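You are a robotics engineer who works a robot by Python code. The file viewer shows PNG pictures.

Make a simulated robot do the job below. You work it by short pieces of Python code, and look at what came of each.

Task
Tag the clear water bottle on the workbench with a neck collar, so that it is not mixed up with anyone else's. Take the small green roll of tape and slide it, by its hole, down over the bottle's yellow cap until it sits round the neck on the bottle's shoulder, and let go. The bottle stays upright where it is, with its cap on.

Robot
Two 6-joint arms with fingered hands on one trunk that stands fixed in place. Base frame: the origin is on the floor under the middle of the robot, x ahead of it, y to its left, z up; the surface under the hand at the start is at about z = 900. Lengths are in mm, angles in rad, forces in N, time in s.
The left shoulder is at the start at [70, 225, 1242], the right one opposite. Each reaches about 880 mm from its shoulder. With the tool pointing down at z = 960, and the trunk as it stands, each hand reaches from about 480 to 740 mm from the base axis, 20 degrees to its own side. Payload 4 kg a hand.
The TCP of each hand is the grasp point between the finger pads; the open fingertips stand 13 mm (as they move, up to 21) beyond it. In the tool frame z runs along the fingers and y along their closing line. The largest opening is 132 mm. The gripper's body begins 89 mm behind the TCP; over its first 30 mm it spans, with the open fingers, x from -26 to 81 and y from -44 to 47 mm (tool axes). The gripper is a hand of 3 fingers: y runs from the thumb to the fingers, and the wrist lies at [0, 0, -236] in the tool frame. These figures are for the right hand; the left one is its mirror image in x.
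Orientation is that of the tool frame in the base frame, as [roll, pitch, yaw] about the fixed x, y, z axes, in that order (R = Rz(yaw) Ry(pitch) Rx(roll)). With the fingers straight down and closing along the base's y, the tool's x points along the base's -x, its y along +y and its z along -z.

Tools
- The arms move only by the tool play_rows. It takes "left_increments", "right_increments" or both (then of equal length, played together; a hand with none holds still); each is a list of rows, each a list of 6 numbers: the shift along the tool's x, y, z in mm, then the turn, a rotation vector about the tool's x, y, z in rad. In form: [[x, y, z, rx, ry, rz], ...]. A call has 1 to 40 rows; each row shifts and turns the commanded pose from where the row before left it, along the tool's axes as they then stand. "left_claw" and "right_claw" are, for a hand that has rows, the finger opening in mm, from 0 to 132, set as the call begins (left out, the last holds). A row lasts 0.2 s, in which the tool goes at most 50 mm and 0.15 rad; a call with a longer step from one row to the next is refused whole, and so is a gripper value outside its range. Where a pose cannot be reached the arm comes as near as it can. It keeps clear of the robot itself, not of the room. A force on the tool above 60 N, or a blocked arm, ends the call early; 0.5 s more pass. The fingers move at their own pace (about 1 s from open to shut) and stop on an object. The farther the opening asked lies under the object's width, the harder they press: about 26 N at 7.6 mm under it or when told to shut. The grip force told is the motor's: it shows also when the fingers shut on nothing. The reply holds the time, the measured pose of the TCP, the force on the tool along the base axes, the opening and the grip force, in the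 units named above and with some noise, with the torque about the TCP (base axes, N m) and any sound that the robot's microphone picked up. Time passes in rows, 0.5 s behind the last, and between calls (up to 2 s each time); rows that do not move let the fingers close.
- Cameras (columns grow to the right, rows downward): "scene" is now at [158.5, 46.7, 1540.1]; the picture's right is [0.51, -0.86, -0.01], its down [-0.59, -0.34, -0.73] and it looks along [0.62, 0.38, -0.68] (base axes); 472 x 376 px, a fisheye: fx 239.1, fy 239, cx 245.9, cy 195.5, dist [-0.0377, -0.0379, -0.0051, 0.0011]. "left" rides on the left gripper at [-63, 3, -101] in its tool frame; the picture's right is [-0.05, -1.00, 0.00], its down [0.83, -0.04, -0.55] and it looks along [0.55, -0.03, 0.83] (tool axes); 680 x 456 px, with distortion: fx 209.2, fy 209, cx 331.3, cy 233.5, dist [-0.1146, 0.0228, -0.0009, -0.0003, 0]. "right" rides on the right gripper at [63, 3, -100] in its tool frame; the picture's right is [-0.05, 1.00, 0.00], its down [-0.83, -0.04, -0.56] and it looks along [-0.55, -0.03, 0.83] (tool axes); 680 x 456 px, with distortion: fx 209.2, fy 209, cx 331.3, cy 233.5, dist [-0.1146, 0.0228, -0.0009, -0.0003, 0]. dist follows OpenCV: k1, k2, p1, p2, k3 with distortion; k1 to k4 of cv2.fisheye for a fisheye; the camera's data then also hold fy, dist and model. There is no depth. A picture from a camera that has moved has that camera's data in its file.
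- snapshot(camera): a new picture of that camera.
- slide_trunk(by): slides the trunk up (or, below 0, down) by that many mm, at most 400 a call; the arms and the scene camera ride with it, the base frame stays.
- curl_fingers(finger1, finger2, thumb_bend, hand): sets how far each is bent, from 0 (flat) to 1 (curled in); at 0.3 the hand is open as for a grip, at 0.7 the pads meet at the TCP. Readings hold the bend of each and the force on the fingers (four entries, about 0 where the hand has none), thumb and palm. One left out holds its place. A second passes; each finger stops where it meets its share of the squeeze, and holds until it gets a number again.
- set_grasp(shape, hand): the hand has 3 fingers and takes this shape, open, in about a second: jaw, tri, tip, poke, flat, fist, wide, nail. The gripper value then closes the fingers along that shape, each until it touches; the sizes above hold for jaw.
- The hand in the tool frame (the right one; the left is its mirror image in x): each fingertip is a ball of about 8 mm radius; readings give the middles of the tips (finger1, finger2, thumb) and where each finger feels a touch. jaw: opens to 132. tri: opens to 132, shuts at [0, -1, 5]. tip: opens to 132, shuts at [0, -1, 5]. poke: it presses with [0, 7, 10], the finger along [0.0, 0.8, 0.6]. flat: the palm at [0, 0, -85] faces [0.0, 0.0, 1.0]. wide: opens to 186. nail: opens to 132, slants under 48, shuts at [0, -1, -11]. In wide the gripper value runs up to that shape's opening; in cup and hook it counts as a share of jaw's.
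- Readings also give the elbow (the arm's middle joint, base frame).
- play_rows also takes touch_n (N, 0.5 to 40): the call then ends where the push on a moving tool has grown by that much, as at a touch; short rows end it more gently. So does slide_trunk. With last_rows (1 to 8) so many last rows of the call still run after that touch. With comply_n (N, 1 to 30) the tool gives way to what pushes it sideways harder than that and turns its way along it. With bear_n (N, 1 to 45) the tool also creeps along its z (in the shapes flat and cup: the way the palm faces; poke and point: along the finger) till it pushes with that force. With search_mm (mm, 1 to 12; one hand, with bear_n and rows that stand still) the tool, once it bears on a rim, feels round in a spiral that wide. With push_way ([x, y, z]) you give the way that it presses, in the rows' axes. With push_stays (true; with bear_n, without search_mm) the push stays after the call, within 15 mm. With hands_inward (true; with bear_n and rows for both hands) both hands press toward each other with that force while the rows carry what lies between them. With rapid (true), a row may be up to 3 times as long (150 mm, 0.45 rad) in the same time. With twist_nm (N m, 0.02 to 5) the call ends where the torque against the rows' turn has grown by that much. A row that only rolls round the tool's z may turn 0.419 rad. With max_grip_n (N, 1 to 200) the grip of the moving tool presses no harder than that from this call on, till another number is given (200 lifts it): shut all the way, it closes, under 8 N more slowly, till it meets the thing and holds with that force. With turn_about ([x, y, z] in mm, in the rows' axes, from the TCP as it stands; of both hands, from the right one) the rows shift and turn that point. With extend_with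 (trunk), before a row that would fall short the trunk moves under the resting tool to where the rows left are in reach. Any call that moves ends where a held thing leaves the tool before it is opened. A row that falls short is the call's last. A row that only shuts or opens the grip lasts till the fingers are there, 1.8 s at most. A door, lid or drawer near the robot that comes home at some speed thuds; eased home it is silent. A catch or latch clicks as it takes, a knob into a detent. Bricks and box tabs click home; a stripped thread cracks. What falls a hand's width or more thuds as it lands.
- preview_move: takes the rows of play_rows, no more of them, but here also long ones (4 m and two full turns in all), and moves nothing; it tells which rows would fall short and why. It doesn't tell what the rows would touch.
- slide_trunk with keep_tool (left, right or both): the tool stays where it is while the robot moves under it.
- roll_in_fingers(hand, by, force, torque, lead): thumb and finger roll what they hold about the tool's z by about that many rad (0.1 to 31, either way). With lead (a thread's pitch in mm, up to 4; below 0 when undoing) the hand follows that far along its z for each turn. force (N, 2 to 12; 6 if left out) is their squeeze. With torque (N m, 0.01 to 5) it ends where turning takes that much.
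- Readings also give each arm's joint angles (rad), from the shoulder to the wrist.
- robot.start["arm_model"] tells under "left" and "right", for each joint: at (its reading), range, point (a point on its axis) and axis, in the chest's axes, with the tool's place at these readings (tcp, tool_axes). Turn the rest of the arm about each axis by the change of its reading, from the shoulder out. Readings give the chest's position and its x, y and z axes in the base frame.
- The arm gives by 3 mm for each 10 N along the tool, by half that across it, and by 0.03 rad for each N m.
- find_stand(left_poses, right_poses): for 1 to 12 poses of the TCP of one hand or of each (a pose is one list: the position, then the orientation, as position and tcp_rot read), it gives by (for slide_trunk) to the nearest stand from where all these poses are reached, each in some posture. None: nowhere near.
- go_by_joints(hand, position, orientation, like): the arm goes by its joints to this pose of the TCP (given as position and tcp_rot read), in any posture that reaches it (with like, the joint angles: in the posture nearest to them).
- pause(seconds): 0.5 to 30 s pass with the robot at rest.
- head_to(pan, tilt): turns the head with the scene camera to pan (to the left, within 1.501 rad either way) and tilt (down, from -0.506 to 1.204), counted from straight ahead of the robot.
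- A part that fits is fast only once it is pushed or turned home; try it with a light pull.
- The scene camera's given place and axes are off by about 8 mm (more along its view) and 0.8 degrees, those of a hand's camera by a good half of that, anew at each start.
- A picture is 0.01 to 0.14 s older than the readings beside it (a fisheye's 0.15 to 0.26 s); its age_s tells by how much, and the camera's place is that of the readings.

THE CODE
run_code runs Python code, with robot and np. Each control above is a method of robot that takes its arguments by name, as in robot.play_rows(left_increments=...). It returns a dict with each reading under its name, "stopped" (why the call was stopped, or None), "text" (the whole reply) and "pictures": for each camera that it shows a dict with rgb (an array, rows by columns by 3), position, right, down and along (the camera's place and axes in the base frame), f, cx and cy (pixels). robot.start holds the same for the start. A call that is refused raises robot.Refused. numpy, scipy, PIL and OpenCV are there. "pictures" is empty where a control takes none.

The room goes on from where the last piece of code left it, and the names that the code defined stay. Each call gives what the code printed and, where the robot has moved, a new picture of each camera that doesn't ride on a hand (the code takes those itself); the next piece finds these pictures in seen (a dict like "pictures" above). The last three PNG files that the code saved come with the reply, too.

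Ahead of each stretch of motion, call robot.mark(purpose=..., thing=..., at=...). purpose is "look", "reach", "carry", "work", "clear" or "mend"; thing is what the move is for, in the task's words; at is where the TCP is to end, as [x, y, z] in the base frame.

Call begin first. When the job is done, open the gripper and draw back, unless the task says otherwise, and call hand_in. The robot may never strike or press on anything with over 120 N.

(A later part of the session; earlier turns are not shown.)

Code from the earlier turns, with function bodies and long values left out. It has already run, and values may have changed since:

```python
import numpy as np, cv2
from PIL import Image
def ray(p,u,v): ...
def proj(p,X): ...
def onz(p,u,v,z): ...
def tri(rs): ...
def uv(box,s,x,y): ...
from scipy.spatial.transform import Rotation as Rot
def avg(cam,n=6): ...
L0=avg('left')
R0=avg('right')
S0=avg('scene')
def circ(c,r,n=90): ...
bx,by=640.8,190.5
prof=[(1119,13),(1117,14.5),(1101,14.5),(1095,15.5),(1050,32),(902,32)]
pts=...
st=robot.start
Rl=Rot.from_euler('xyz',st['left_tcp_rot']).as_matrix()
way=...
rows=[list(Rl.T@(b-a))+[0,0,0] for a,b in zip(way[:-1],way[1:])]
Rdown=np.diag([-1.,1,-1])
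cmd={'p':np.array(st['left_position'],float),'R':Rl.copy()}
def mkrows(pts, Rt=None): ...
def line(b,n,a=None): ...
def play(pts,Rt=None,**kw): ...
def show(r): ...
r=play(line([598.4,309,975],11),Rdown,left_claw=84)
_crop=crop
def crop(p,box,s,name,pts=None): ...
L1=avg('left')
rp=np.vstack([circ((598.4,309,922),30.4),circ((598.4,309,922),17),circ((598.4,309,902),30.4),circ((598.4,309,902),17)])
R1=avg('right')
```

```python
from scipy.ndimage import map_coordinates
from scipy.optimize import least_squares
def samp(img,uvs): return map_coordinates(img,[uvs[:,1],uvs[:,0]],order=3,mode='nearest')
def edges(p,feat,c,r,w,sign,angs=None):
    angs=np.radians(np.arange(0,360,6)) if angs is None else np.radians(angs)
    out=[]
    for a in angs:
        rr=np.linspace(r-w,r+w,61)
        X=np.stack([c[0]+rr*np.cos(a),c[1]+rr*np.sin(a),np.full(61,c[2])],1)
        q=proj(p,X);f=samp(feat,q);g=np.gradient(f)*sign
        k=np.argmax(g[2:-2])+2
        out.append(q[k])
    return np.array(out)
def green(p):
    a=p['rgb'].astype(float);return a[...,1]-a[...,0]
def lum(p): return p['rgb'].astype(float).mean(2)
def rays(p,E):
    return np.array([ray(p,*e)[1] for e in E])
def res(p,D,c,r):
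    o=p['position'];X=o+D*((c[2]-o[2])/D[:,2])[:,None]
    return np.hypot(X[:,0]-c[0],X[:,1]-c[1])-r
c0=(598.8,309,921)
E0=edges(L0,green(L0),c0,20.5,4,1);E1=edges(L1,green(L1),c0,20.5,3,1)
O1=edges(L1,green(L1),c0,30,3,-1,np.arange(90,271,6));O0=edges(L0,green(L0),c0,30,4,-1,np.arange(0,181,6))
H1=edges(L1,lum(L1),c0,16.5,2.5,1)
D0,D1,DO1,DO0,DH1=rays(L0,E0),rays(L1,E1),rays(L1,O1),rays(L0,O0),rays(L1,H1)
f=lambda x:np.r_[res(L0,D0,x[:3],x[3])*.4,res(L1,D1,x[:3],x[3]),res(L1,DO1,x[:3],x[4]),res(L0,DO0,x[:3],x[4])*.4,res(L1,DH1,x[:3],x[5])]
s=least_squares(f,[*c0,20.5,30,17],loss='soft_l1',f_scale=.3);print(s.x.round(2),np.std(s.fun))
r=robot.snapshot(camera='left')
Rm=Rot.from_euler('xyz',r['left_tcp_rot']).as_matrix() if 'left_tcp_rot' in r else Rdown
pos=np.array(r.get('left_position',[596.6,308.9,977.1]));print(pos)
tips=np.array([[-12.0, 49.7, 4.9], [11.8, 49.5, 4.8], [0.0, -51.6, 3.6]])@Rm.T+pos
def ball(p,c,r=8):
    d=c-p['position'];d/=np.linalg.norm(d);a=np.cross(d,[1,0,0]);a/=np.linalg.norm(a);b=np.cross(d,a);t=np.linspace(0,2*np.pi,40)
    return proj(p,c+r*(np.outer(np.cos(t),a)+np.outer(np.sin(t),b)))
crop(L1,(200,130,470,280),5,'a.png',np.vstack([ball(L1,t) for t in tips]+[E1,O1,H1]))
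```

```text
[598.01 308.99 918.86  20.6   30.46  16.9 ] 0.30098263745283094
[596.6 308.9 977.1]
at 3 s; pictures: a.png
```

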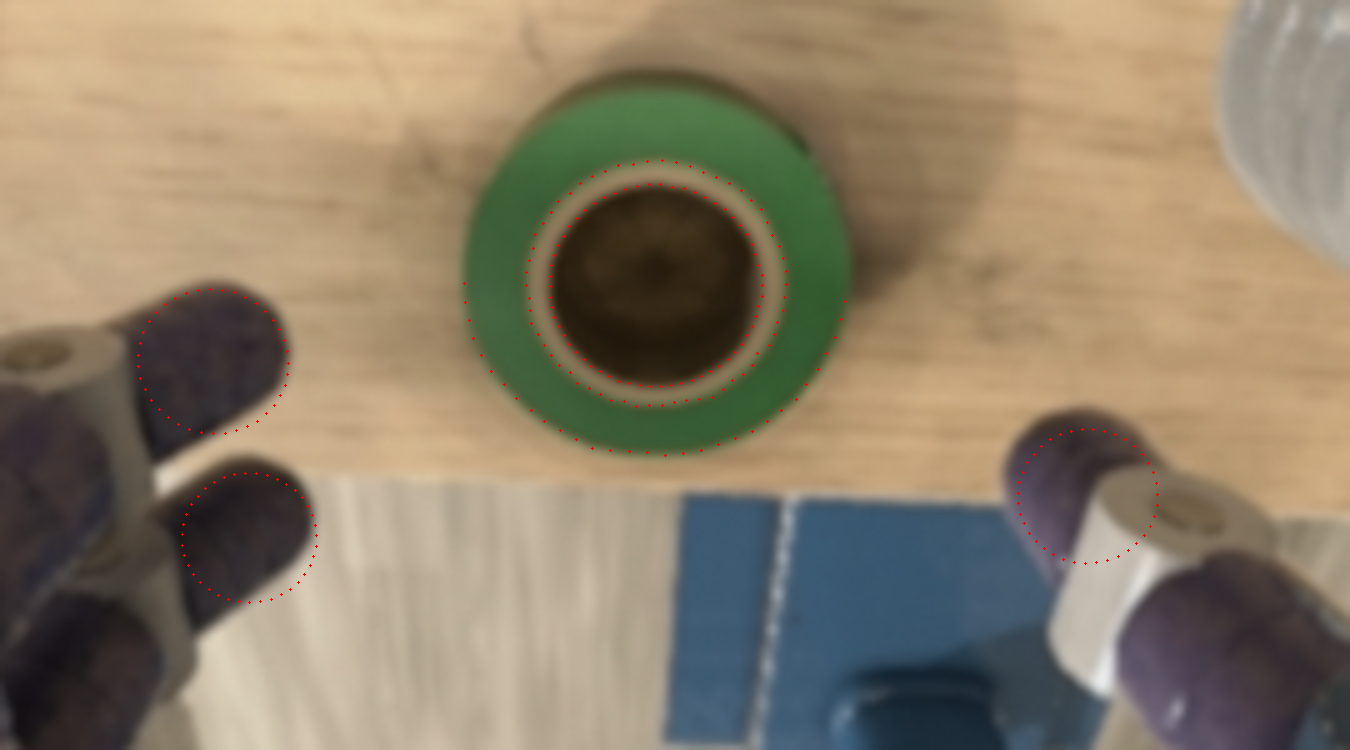

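```python
robot.mark(purpose='reach',thing='small green roll of tape',at=[597,309,916])
r=play(line([598.8,309.2,914],5))
if r['stopped'] is None and abs(r['left_ft_force'][2])<4:
    r=play([cmd['p']],left_claw=40,max_grip_n=14)
    print(r['text'])
L2=avg('left');crop(L2,(180,110,500,340),4,'a.png')
R2=avg('right');crop(R2,(490,110,680,250),6,'c.png')
```

```text
stopped None
clock 4.8
left_position [598.2, 309.6, 915.8]
left_tcp_rot [-3.141, -0.002, 3.14]
left_ft_force [-0.3, 0.2, 0.2]
left_moment [0.01, 0.0, -0.01]
left_grip_width 82.5
left_finger_force 0.0
left_finger forces [0.0, 0.1, 0.0, 0.1, 0.1, 0.0]
left_fingertips [[-12.0, 49.7, 4.9], [11.8, 49.5, 4.8], [0.0, -51.6, 3.6]]
chest position [23.9, -0.7, 1241.6]
stopped None
clock 6.1
left_position [598.2, 309.3, 915.5]
left_tcp_rot [-3.139, -0.001, 3.14]
left_ft_force [-0.2, -0.3, 0.1]
left_moment [-0.01, 0.04, 0.04]
left_grip_width 53.7
left_finger_force 14.1
left_finger forces [6.8, 6.3, 0.1, 0.1, 13.0, 0.0]
left_fingertips [[-12.0, 34.8, 5.1], [12.1, 34.6, 4.6], [-0.1, -35.4, 3.6]]
chest position [23.9, -0.8, 1241.5]
clock: 6.1
left_position: [598.2, 309.3, 915.5]
left_tcp_rot: [-3.139, -0.001, 3.14]
left_ft_force: [-0.2, -0.3, 0.1]
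left_mean force: [-0.19, -0.15, 0.18]
left_moment: [-0.01, 0.04, 0.04]
left_grip_width: 53.7
left_finger_force: 14.1
left_shape: jaw
left_bend: [0.54, 0.54, 0.54]
left_finger forces: [6.8, 6.3, 0.1, 0.1, 13.0, 0.0]
left_fingertips: [[-12.0, 34.8, 5.1], [12.1, 34.6, 4.6], [-0.1, -35.4, 3.6]]
left_touch: [[-8.7, 29.8, 4.9], [9.0, 29.5, 4.8], [-0.2, -29.6, 4.1]]
left_joint angles: [2.147, 0.22, 0.0, 1.452, -0.182, -0.677, 1.524]
left_elbow: [348.6, 295.6, 1389.1]
right_position: [548.4, -225.4, 1240.0]
right_tcp_rot: [3.141, -0.004, 3.141]
right_ft_force: [-0.2, 0.3, -0.7]
right_mean force: [0.03, -0.16, 0.09]
right_moment: [-0.03, 0.02, 0.03]
right_grip_width: 131.9
right_finger_force: 0.1
right_shape: jaw
right_bend: [0.3, 0.3, 0.3]
right_finger forces: [0.0, 0.0, 0.0, 0.0, 0.0, 0.0]
right_fingertips: [[11.7, 74.3, 4.9], [-11.8, 73.7, 5.3], [-0.3, -74.8, 3.8]]
right_joint angles: [2.806, 0.0, 0.0, 1.489, 0.0, -1.302, -1.571]
right_elbow: [204.0, -225.7, 1538.1]
left joints allow a turn about the tool's z of: [4.363, -1.396]
trunk travel left (down, up): [-775.0, 65.0]
chest position: [23.9, -0.8, 1241.5]
chest axes: [[0.9998, 0.0, -0.0192], [0.0, 1.0, 0.0], [0.0192, 0.0, 0.9998]]
head pan, tilt: [0.538, 0.737]
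at 6 s; pictures: scene, a.png, c.png
```

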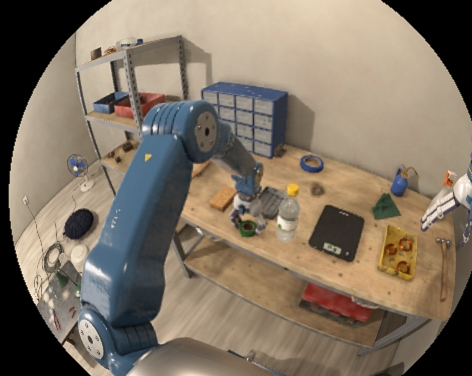

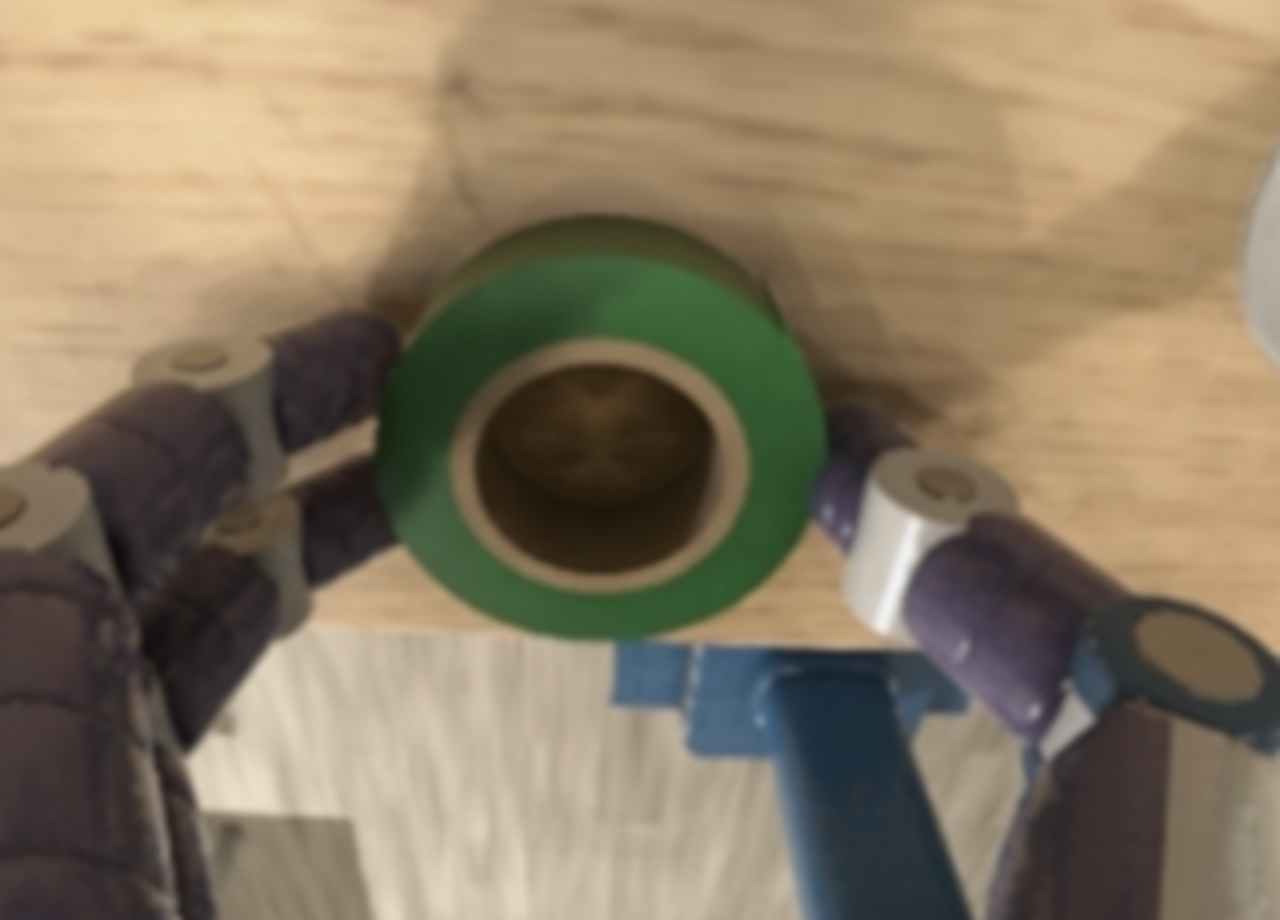

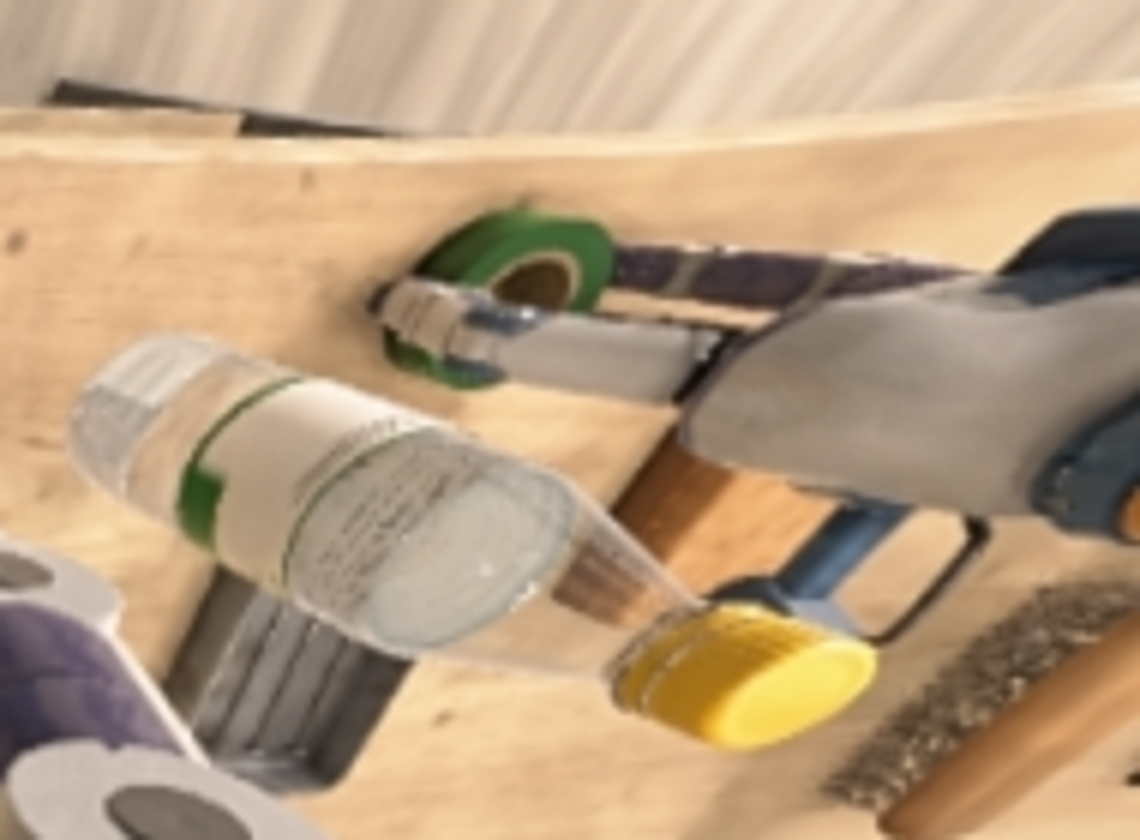

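```python
def bez(P,n):
    P=[np.array(x,float) for x in P];tt=np.linspace(0,1,400)[:,None]
    C=(1-tt)**3*P[0]+3*(1-tt)**2*tt*P[1]+3*(1-tt)*tt**2*P[2]+tt**3*P[3]
    s=np.r_[0,np.cumsum(np.linalg.norm(np.diff(C,axis=0),axis=1))];t=np.arange(1,n+1)/n;k=t*t*(3-2*t)*s[-1]
    return list(np.stack([np.interp(k,s,C[:,i]) for i in range(3)],1))
robot.mark(purpose='carry',thing='small green roll of tape',at=[641,190,1142])
r=play(bez([cmd['p'],[598.8,309.2,1100],[600,305,1158],[617,256,1155]],12))
r3=r
L3=avg('left');crop(L3,(0,0,680,456),2,'a.png')
R3=avg('right');crop(R3,(520,130,680,290),6,'c.png')
print(L3['position'],proj(L3,[641,190,1117]))
```

```text
stopped None
clock 8.9
left_position [615.5, 254.7, 1155.7]
left_tcp_rot [-3.141, -0.003, -3.141]
left_ft_force [-1.2, -0.9, -0.8]
left_moment [-0.01, -0.02, 0.02]
left_grip_width 53.6
left_finger_force 13.6
left_finger forces [7.2, 6.9, 0.0, 0.1, 13.5, 0.0]
left_fingertips [[-12.0, 34.8, 5.1], [12.1, 34.6, 4.6], [-0.1, -35.4, 3.6]]
chest position [23.8, -0.7, 1241.6]
[ 678.4  259.6 1255.4] [[430.52479686 170.39591642]]
at 9 s; pictures: scene, a.png, c.png
```

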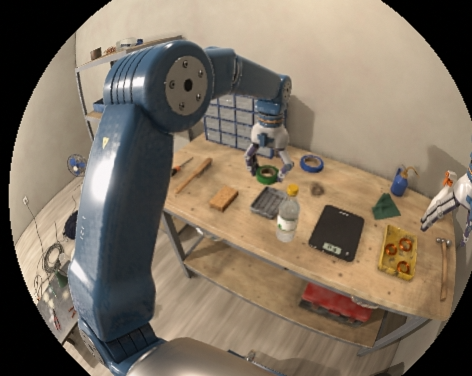

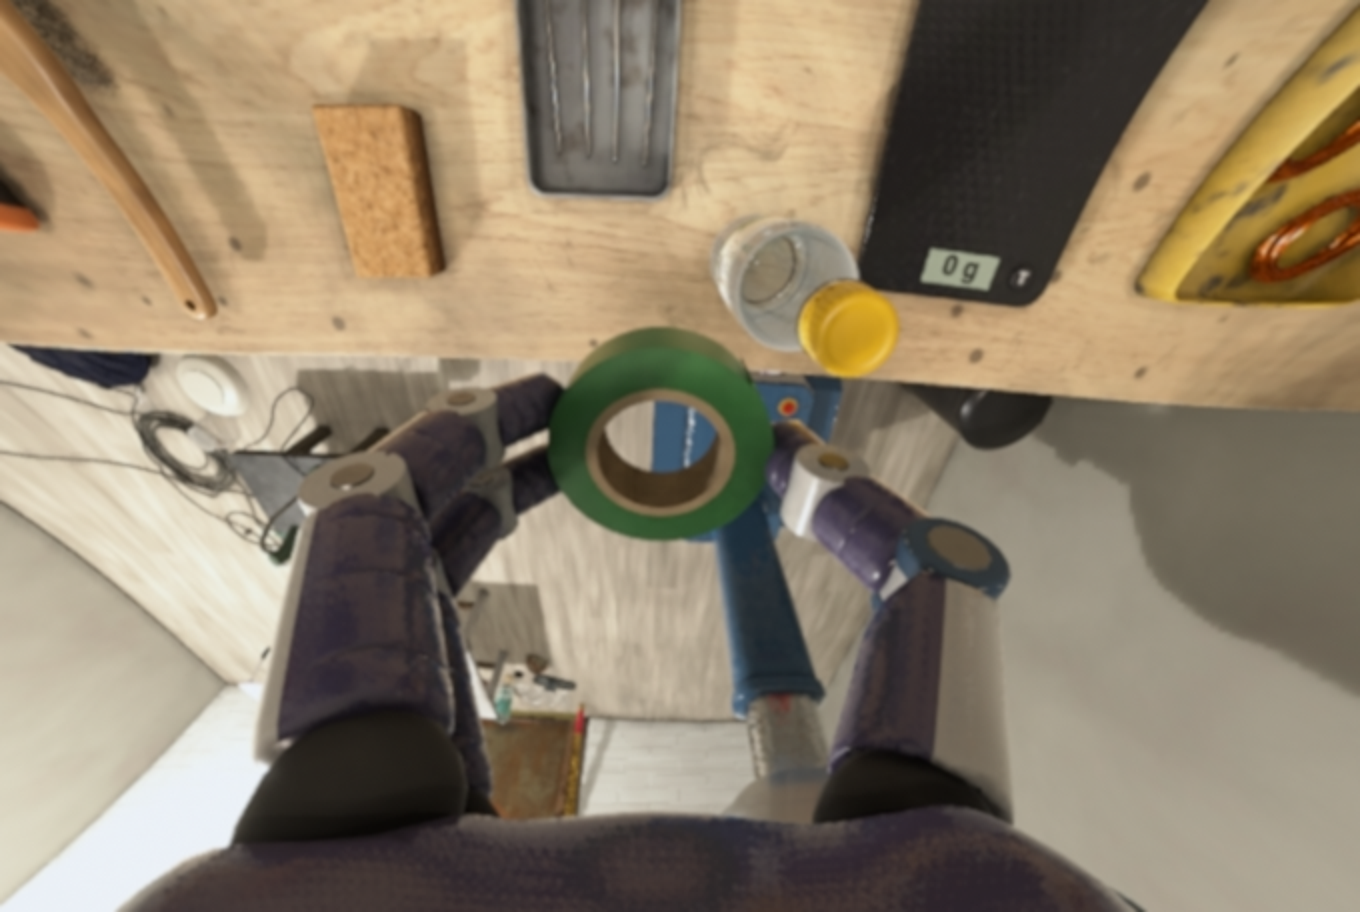

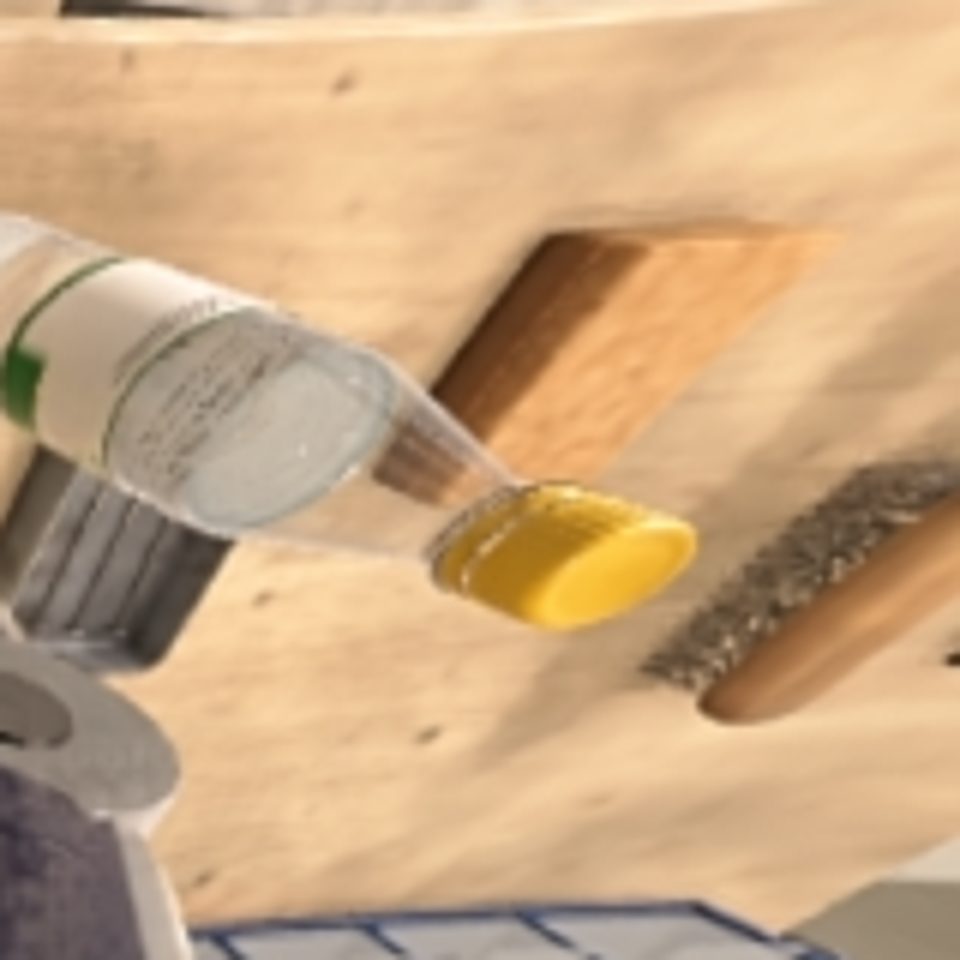

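```python
def fitroll(p,c0):
    E=edges(p,green(p),c0,20.6,3,1);O=edges(p,green(p),c0,30.4,2.5,-1,np.r_[np.arange(125,236,5)])
    D,DO=rays(p,E),rays(p,O)
    f=lambda x:np.r_[res(p,D,x[:3],20.6),res(p,DO,x[:3],30.46)]
    s=least_squares(f,c0,loss='soft_l1',f_scale=.3);return s.x,np.std(s.fun),np.vstack([E,O])
x2=fitroll(L2,(599.3,310,918.5));print(x2[0],x2[1],x2[0]-L2['position'])
x3=fitroll(L3,(616.6,255.5,1158.5));print(x3[0],x3[1],x3[0]-L3['position'])
def yel(p):
    a=p['rgb'].astype(float);return (a[...,0]+a[...,1])/2-a[...,2]
def outline(p,cuv,r0,r1,feat):
    out=[]
    for a in np.radians(np.arange(0,360,6)):
        rr=np.linspace(r0,r1,120);q=np.array(cuv)+np.outer(rr,[np.cos(a),np.sin(a)])
        g=-np.gradient(samp(feat,q));out.append(q[np.argmax(g[2:-2])+2])
    return np.array(out)
C3=outline(L3,(424,164),17,31,yel(L3));C0=outline(L0,(375,66),14,25,yel(L0))
crop(L3,(385,125,465,205),10,'a.png',C3);crop(L0,(340,30,410,100),10,'b.png',C0)
crop(L3,(265,155,400,280),7,'c.png',x3[2])
```

```text
[598.09094961 309.86651404 918.87079015] 0.20265027599469868 [-61.80905039  -2.33348596 -96.62920985]
[ 616.62774748  257.35406086 1158.81024364] 0.5701631097541474 [-61.77225252  -2.24593914 -96.58975636]
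at 9 s; pictures: a.png, b.png, c.png
```

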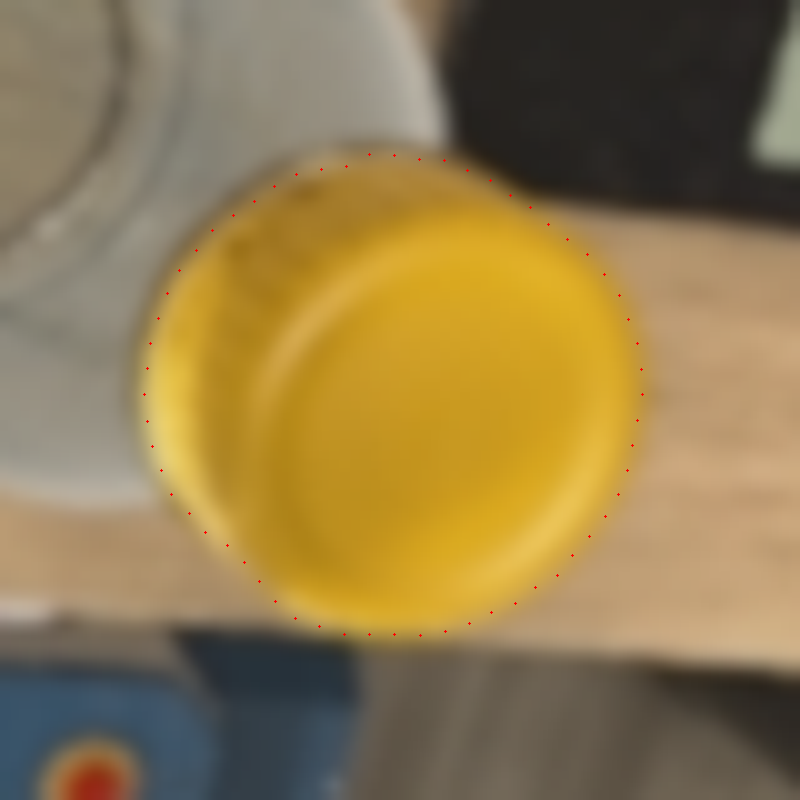

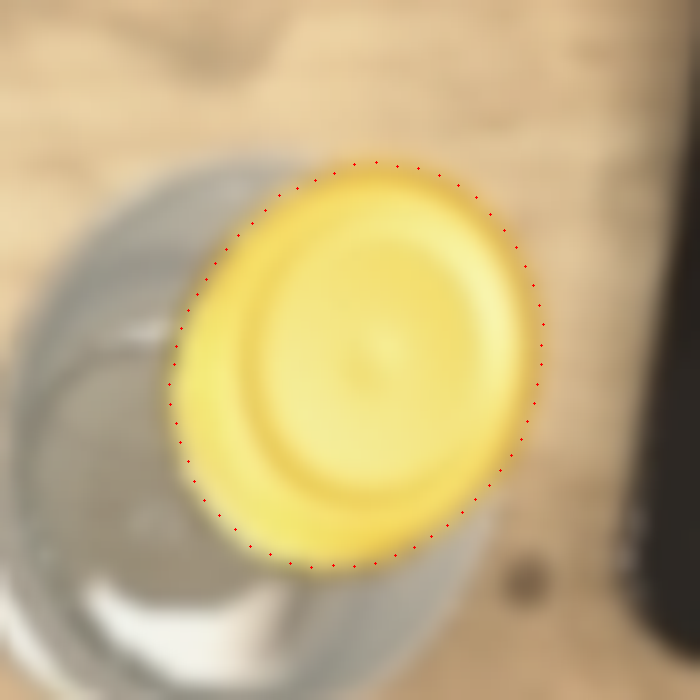

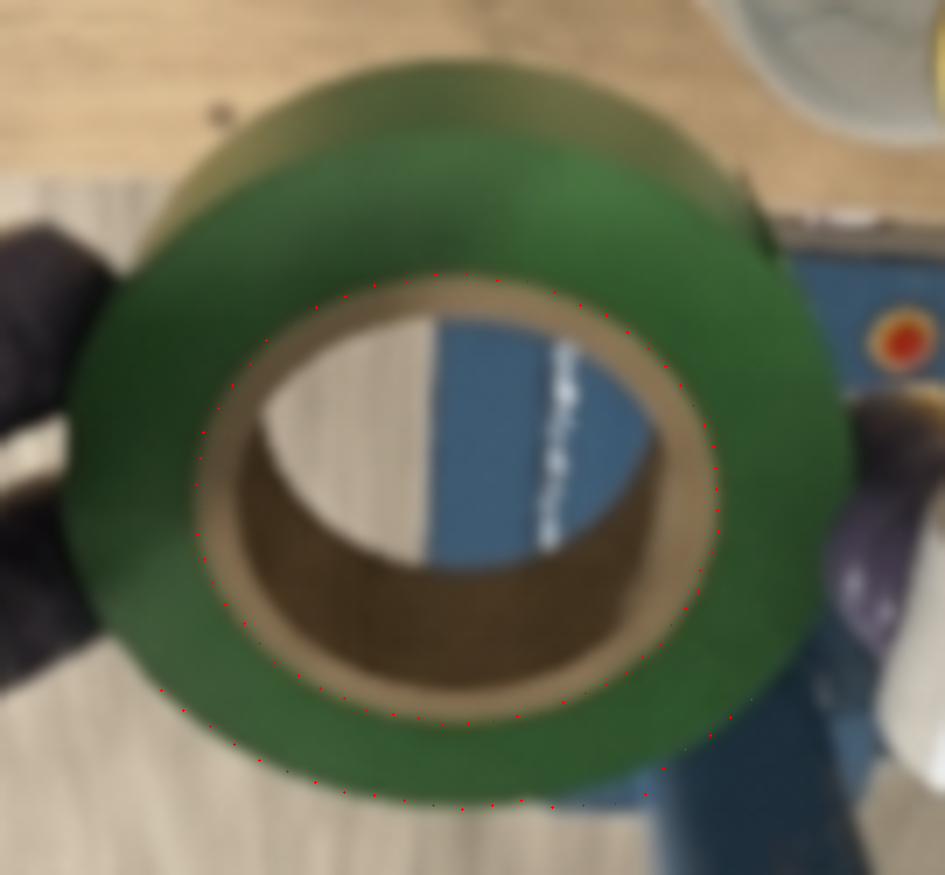

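```python
def cylres(p,D,x,y,z0,z1,r0,r1):
    o=p['position'];zs=np.linspace(z0,z1,25);rs=np.linspace(r0,r1,25)
    out=[]
    for z,r in zip(zs,rs):
        X=o+D*((z-o[2])/D[:,2])[:,None];out.append(np.hypot(X[:,0]-x,X[:,1]-y)-r)
    return np.min(out,0)
DC3,DC0=rays(L3,C3),rays(L0,C0)
for free in [0,1]:
    def f(x):
        r1=x[5] if free else x[4]
        return np.r_[cylres(L3,DC3,x[0],x[1],x[2],x[2]-x[3],x[4],r1),cylres(L0,DC0,x[0],x[1],x[2],x[2]-x[3],x[4],r1)*.7,(x[5]-x[4])*.05]
    s=least_squares(f,[641,190,1115,20,15,15],loss='soft_l1',f_scale=.3);print(s.x.round(2),np.std(s.fun))
r=robot.snapshot(camera='left');print(r['text']);print(r['pictures']['left']['position'],cmd['p'])
for p in (L0,L1,L2,L3):print(p['position'],p['along'],p['right'])
```

```text
[ 641.18  190.3  1111.78   17.24   15.51   15.51] 0.2727537129762205
[ 641.27  190.13 1112.58   16.6    15.06   16.03] 0.18068420289391907
taken
[ 678.4  259.6 1255.4] [ 617.  256. 1155.]
[ 610.6  228.9 1339.4] [-0.5558 -0.0278 -0.8309] [ 0.0524 -0.9987 -0.0017]
[ 659.7  311.9 1076.7] [-0.5553 -0.03   -0.8311] [ 0.0503 -0.9988  0.0025]
[ 659.9  312.2 1015.5] [-0.5558 -0.03   -0.8308] [ 0.0505 -0.9987  0.0023]
[ 678.4  259.6 1255.4] [-0.5559 -0.0271 -0.8308] [ 4.980e-02 -9.988e-01 -7.000e-04]
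at 9 s; pictures: none, as the robot has not moved
```

```python
robot.mark(purpose='carry',thing='small green roll of tape',at=[641,189,1135])
r=play(bez([cmd['p'],[630,220,1155],[641.6,188.9,1156],[641.6,188.9,1135]],7))
L4=avg('left');R4=avg('right');S4=avg('scene')
print(L4['position'],L4['along'])
x4=fitroll(L4,L4['position']+x3[0]-L3['position']);print(x4[0],x4[1],x4[0]-L4['position'])
cp=circ((641.25,190.2,1112.5),15.1)
crop(L4,(265,140,400,280),7,'a.png',proj(L4,cp))
crop(R4,(560,170,680,290),8,'b.png')
crop(S4,(265,160,325,225),14,'c.png')
```

```text
stopped None
clock 10.9
left_position [639.3, 188.5, 1138.3]
left_tcp_rot [-3.138, -0.002, 3.141]
left_ft_force [-1.1, -0.2, 0.4]
left_moment [-0.01, 0.03, 0.01]
left_grip_width 53.6
left_finger_force 13.8
left_finger forces [7.3, 6.9, 0.1, 0.0, 13.5, 0.1]
left_fingertips [[-12.0, 34.8, 5.1], [12.7, 33.7, 5.4], [-0.1, -35.4, 3.6]]
chest position [23.9, -0.8, 1241.5]
[ 702.9  192.8 1237.4] [-0.5561 -0.032  -0.8305]
[ 641.22416944  190.01814383 1140.97297188] 0.41209483674496533 [-61.67583056  -2.78185617 -96.42702812]
at 11 s; pictures: scene, a.png, b.png, c.png
```

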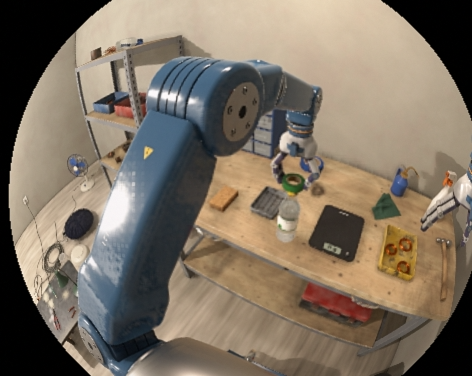

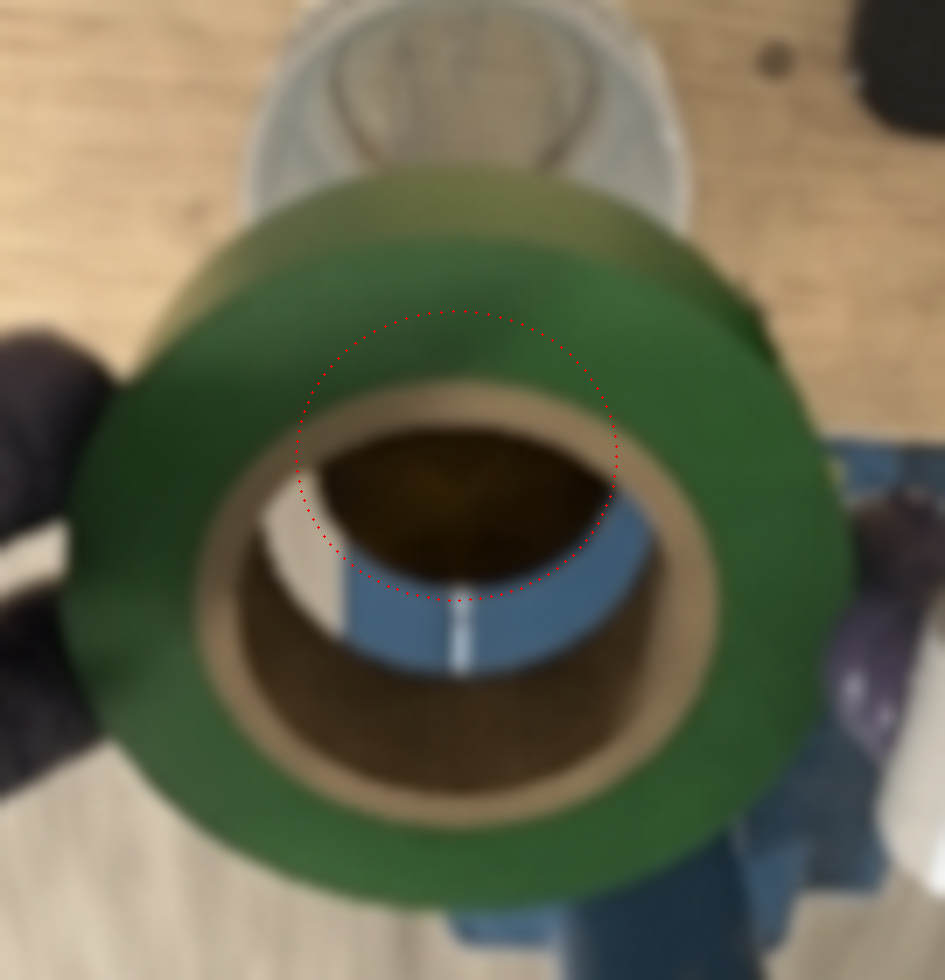

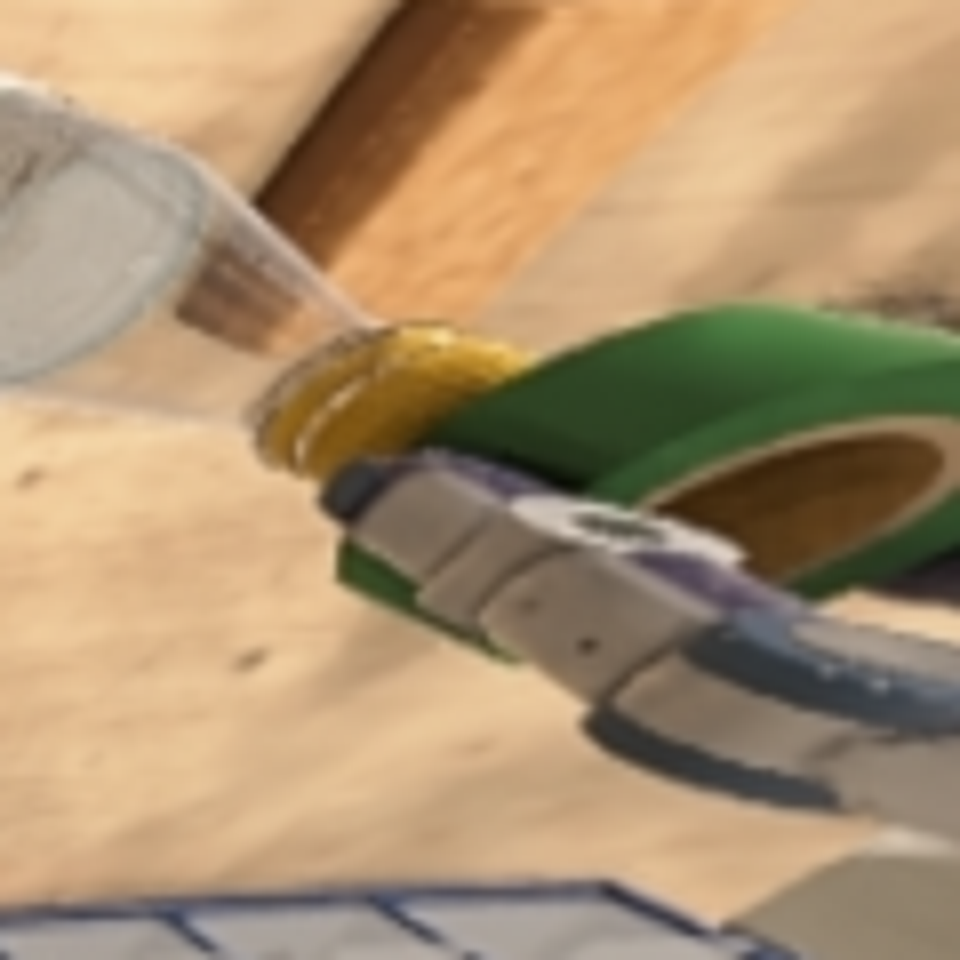

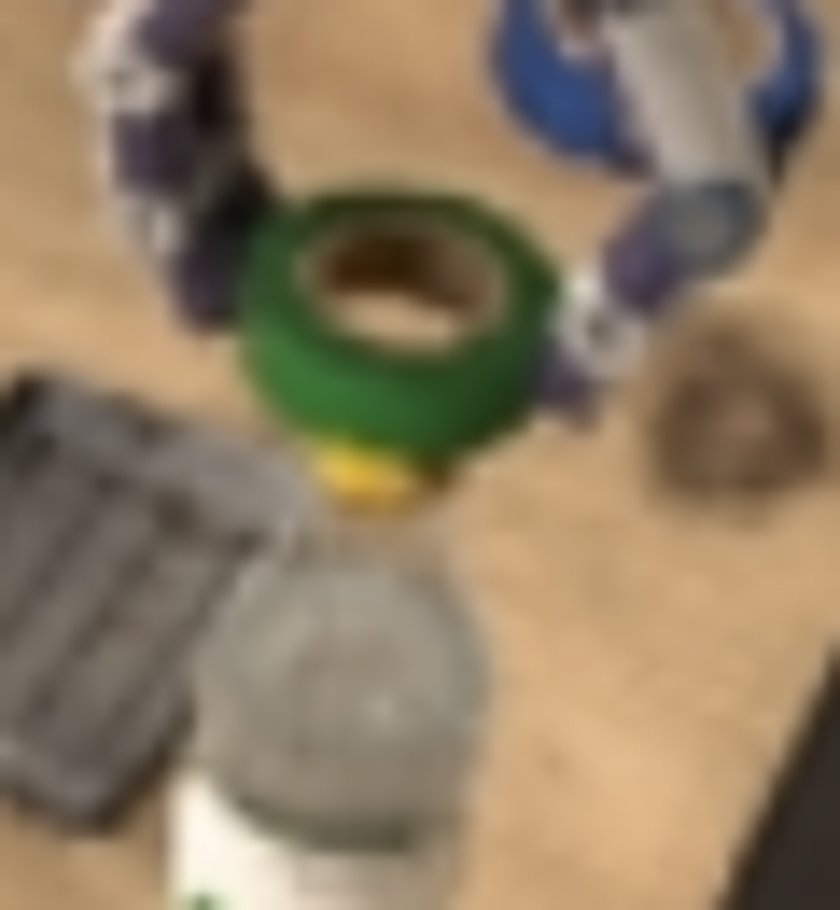

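```python
def lin(p): return ((p['rgb']/255.)**2.2)
def unwrap(p,c,half=45,zr=(1150,1070),s=10):
    o=p['position'];h=np.array([c[0]-o[0],c[1]-o[1],0]);h/=np.linalg.norm(h);l=np.array([h[1],-h[0],0])
    U,Z=np.meshgrid(np.arange(-half,half,1/s),np.arange(zr[0],zr[1],-1/s))
    X=np.array([c[0],c[1],0])+U[...,None]*l+Z[...,None]*np.array([0,0,1.])
    q=proj(p,X.reshape(-1,3)).reshape(*U.shape,2).astype(np.float32)
    return cv2.remap(p['rgb'],q[...,0],q[...,1],cv2.INTER_CUBIC),l
A,l=unwrap(R4,(641.25,190.2),zr=(1165,1075));B,_=unwrap(R3,(641.25,190.2),zr=(1165,1075));print(l,R4['position'],R3['position'],R4['along'],R3['along'])
for im in (A,B):
    for u in (-30.5,-15.5,0,15.5,30.5): im[::6,int((u+45)*10)]=(255,0,0)
Image.fromarray(np.hstack([A,B])).save('b.png')
fl=lin(L4).mean(2)**.75
Ec=edges(L4,fl,(641.8,189.8,1112.5),14.6,2,1,np.arange(112,250,4))
Eh=edges(L4,fl,(x4[0][0],x4[0][1],x4[0][2]-18.5),16.9,2,-1,np.arange(115,246,4))
for z in (1111,1112.5,1114):
    s=least_squares(lambda x:res(L4,rays(L4,Ec),(x[0],x[1],z),x[2]),[641,190,15],loss='soft_l1',f_scale=.2);print('cap',z,s.x.round(2),np.std(s.fun).round(2))
s=least_squares(lambda x:res(L4,rays(L4,Eh),(x4[0][0],x[0],x[1]),x[2]),[190,1122,17],loss='soft_l1',f_scale=.2);print('hole bottom y z r',s.x.round(2),np.std(s.fun).round(2))
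crop(L4,(290,185,375,265),10,'a.png',np.vstack([Ec,Eh]))
```

```text
[ 0.93401848 -0.35722468  0.        ] [ 483.6 -222.  1341.8] [ 483.6 -221.8 1341.8] [ 0.5513 -0.0285 -0.8339] [ 0.5514 -0.0287 -0.8338]
cap 1111 [641.48 189.43  15.19] 0.41
cap 1112.5 [642.21 189.48  15.01] 0.41
cap 1114 [642.94 189.52  14.83] 0.4
hole bottom y z r [ 189.96 1121.55   17.56] 0.12
at 11 s; pictures: b.png, a.png
```

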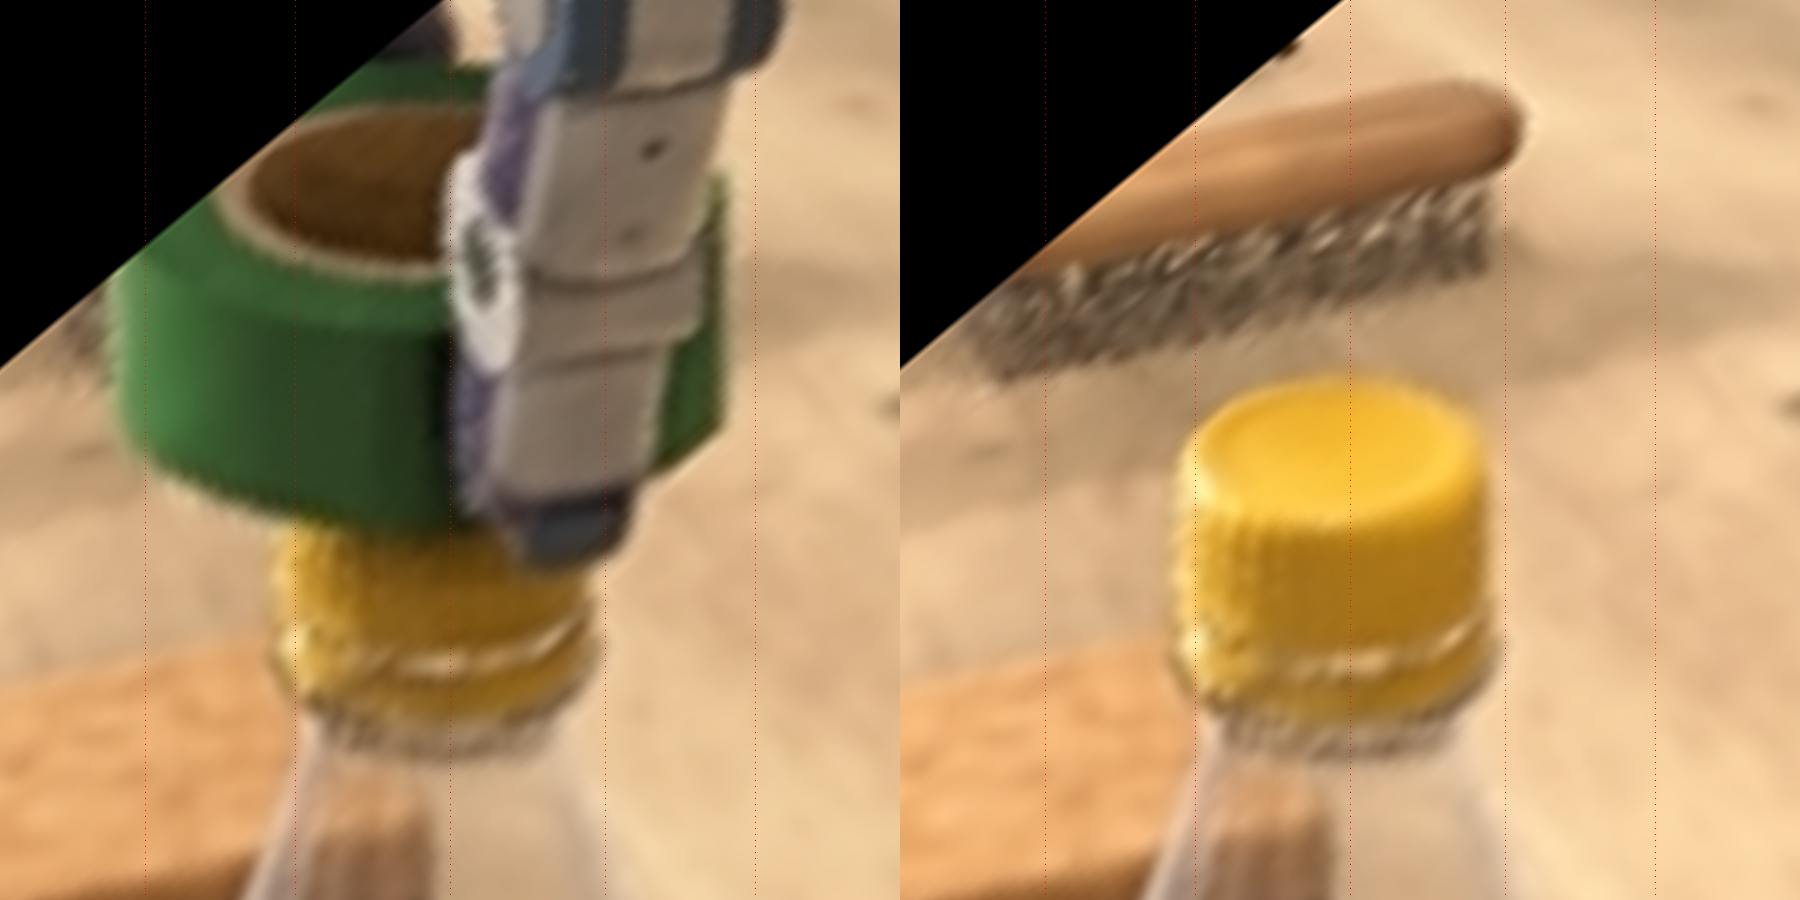

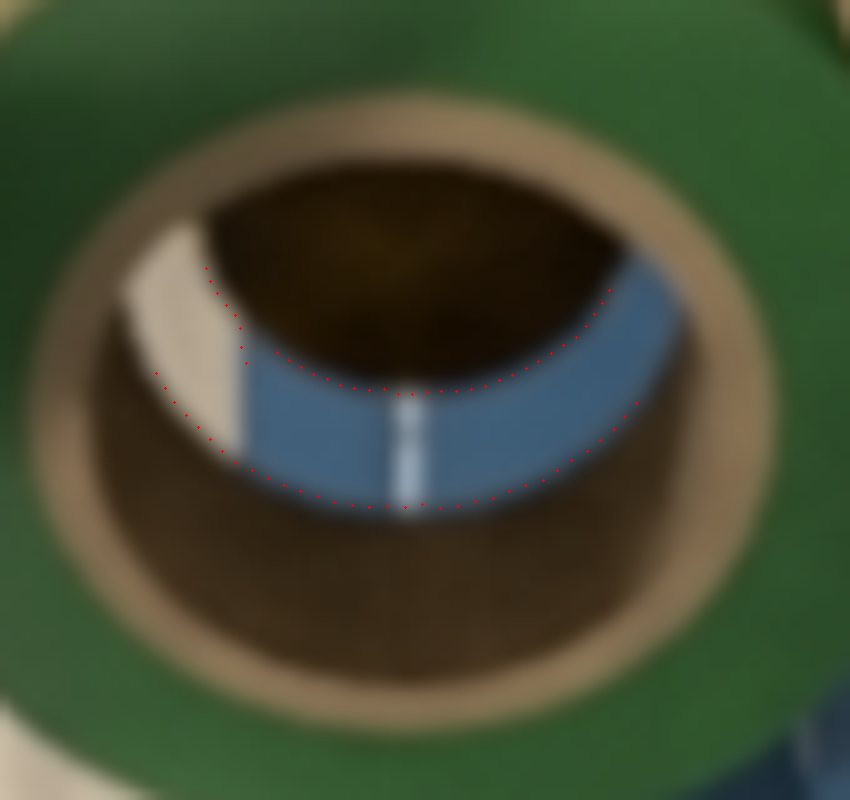

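```python
robot.mark(purpose='work',thing='slide the green roll of tape over the yellow cap onto the bottle\'s shoulder',at=[641,189,1086])
p0=cmd['p'].copy()
dz=np.cumsum([2,3,3,3,4,4,4,4,4,4,4,3,3,2,2,2,2,2,2,2])
P=[p0+np.array([0.6,-0.4,0])*min(1,(i+1)/2)+np.array([0,0,-d]) for i,d in enumerate(dz)]
r=play(P,touch_n=3);print(r['text'][:400])
L5=avg('left');R5=avg('right');S5=avg('scene')
x5=fitroll(L5,L5['position']+x3[0]-L3['position']);print(x5[0],x5[1],x5[0]-L5['position'])
crop(L5,(250,130,415,300),6,'a.png')
A,_=unwrap(R5,(641.25,190.2),half=55,zr=(1145,1035),s=8);B,_=unwrap(R3,(641.25,190.2),half=55,zr=(1145,1035),s=8)
Image.fromarray(np.hstack([A,B])).save('b.png')
crop(S5,(260,165,325,245),12,'c.png')
```

```text
stopped stopped in row 16 (left hand): the force on the tool changed by as much as was asked; the commanded pose now lies on the row's line, as far along as the tool got
clock 14.7
left_position [640.8, 189.4, 1089.1]
left_tcp_rot [-3.138, -0.002, 3.141]
left_ft_force [-0.1, 0.4, 0.9]
left_moment [0.01, 0.02, -0.04]
left_grip_width 53.6
left_finger_force 14.1
left_finger forces [7.5, 7.3, 0.1, 0.0, 13.7, 0.1]
left_fingertips [[-12.0, 34.8, 5.1], [12.7, 33.7, 5.4], [-0.1, -35.4, 3.6]]
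chest position [23.5, -0.9, 1241.5]
clock: 14.7
left_position: [640.8, 189.4, 1089.1]
left_tcp_rot: [-3.138, -0.002, 3.141]
left_ft_force: [-0.1, 0.4, 0.9]
left_moment: [0.01, 0.02, -0.04]
left_grip_width: 53.6
left_finger_force: 14.1
left_shape: jaw
left_bend: [0.54, 0.54, 0.54]
left_finger forces: [7.5, 7.3, 0.1, 0.0, 13.7, 0.1]
left_fingertips: [[-12.0, 34.8, 5.1], [12.7, 33.7, 5.4], [-0.1, -35.4, 3.6]]
left_touch: [[-9.0, 30.0, 
[ 641.38032478  189.74006475 1093.1020979 ] 1.2079391871757061 [-61.61967522  -2.55993525 -97.0979021 ]
at 15 s; pictures: scene, a.png, b.png, c.png
```

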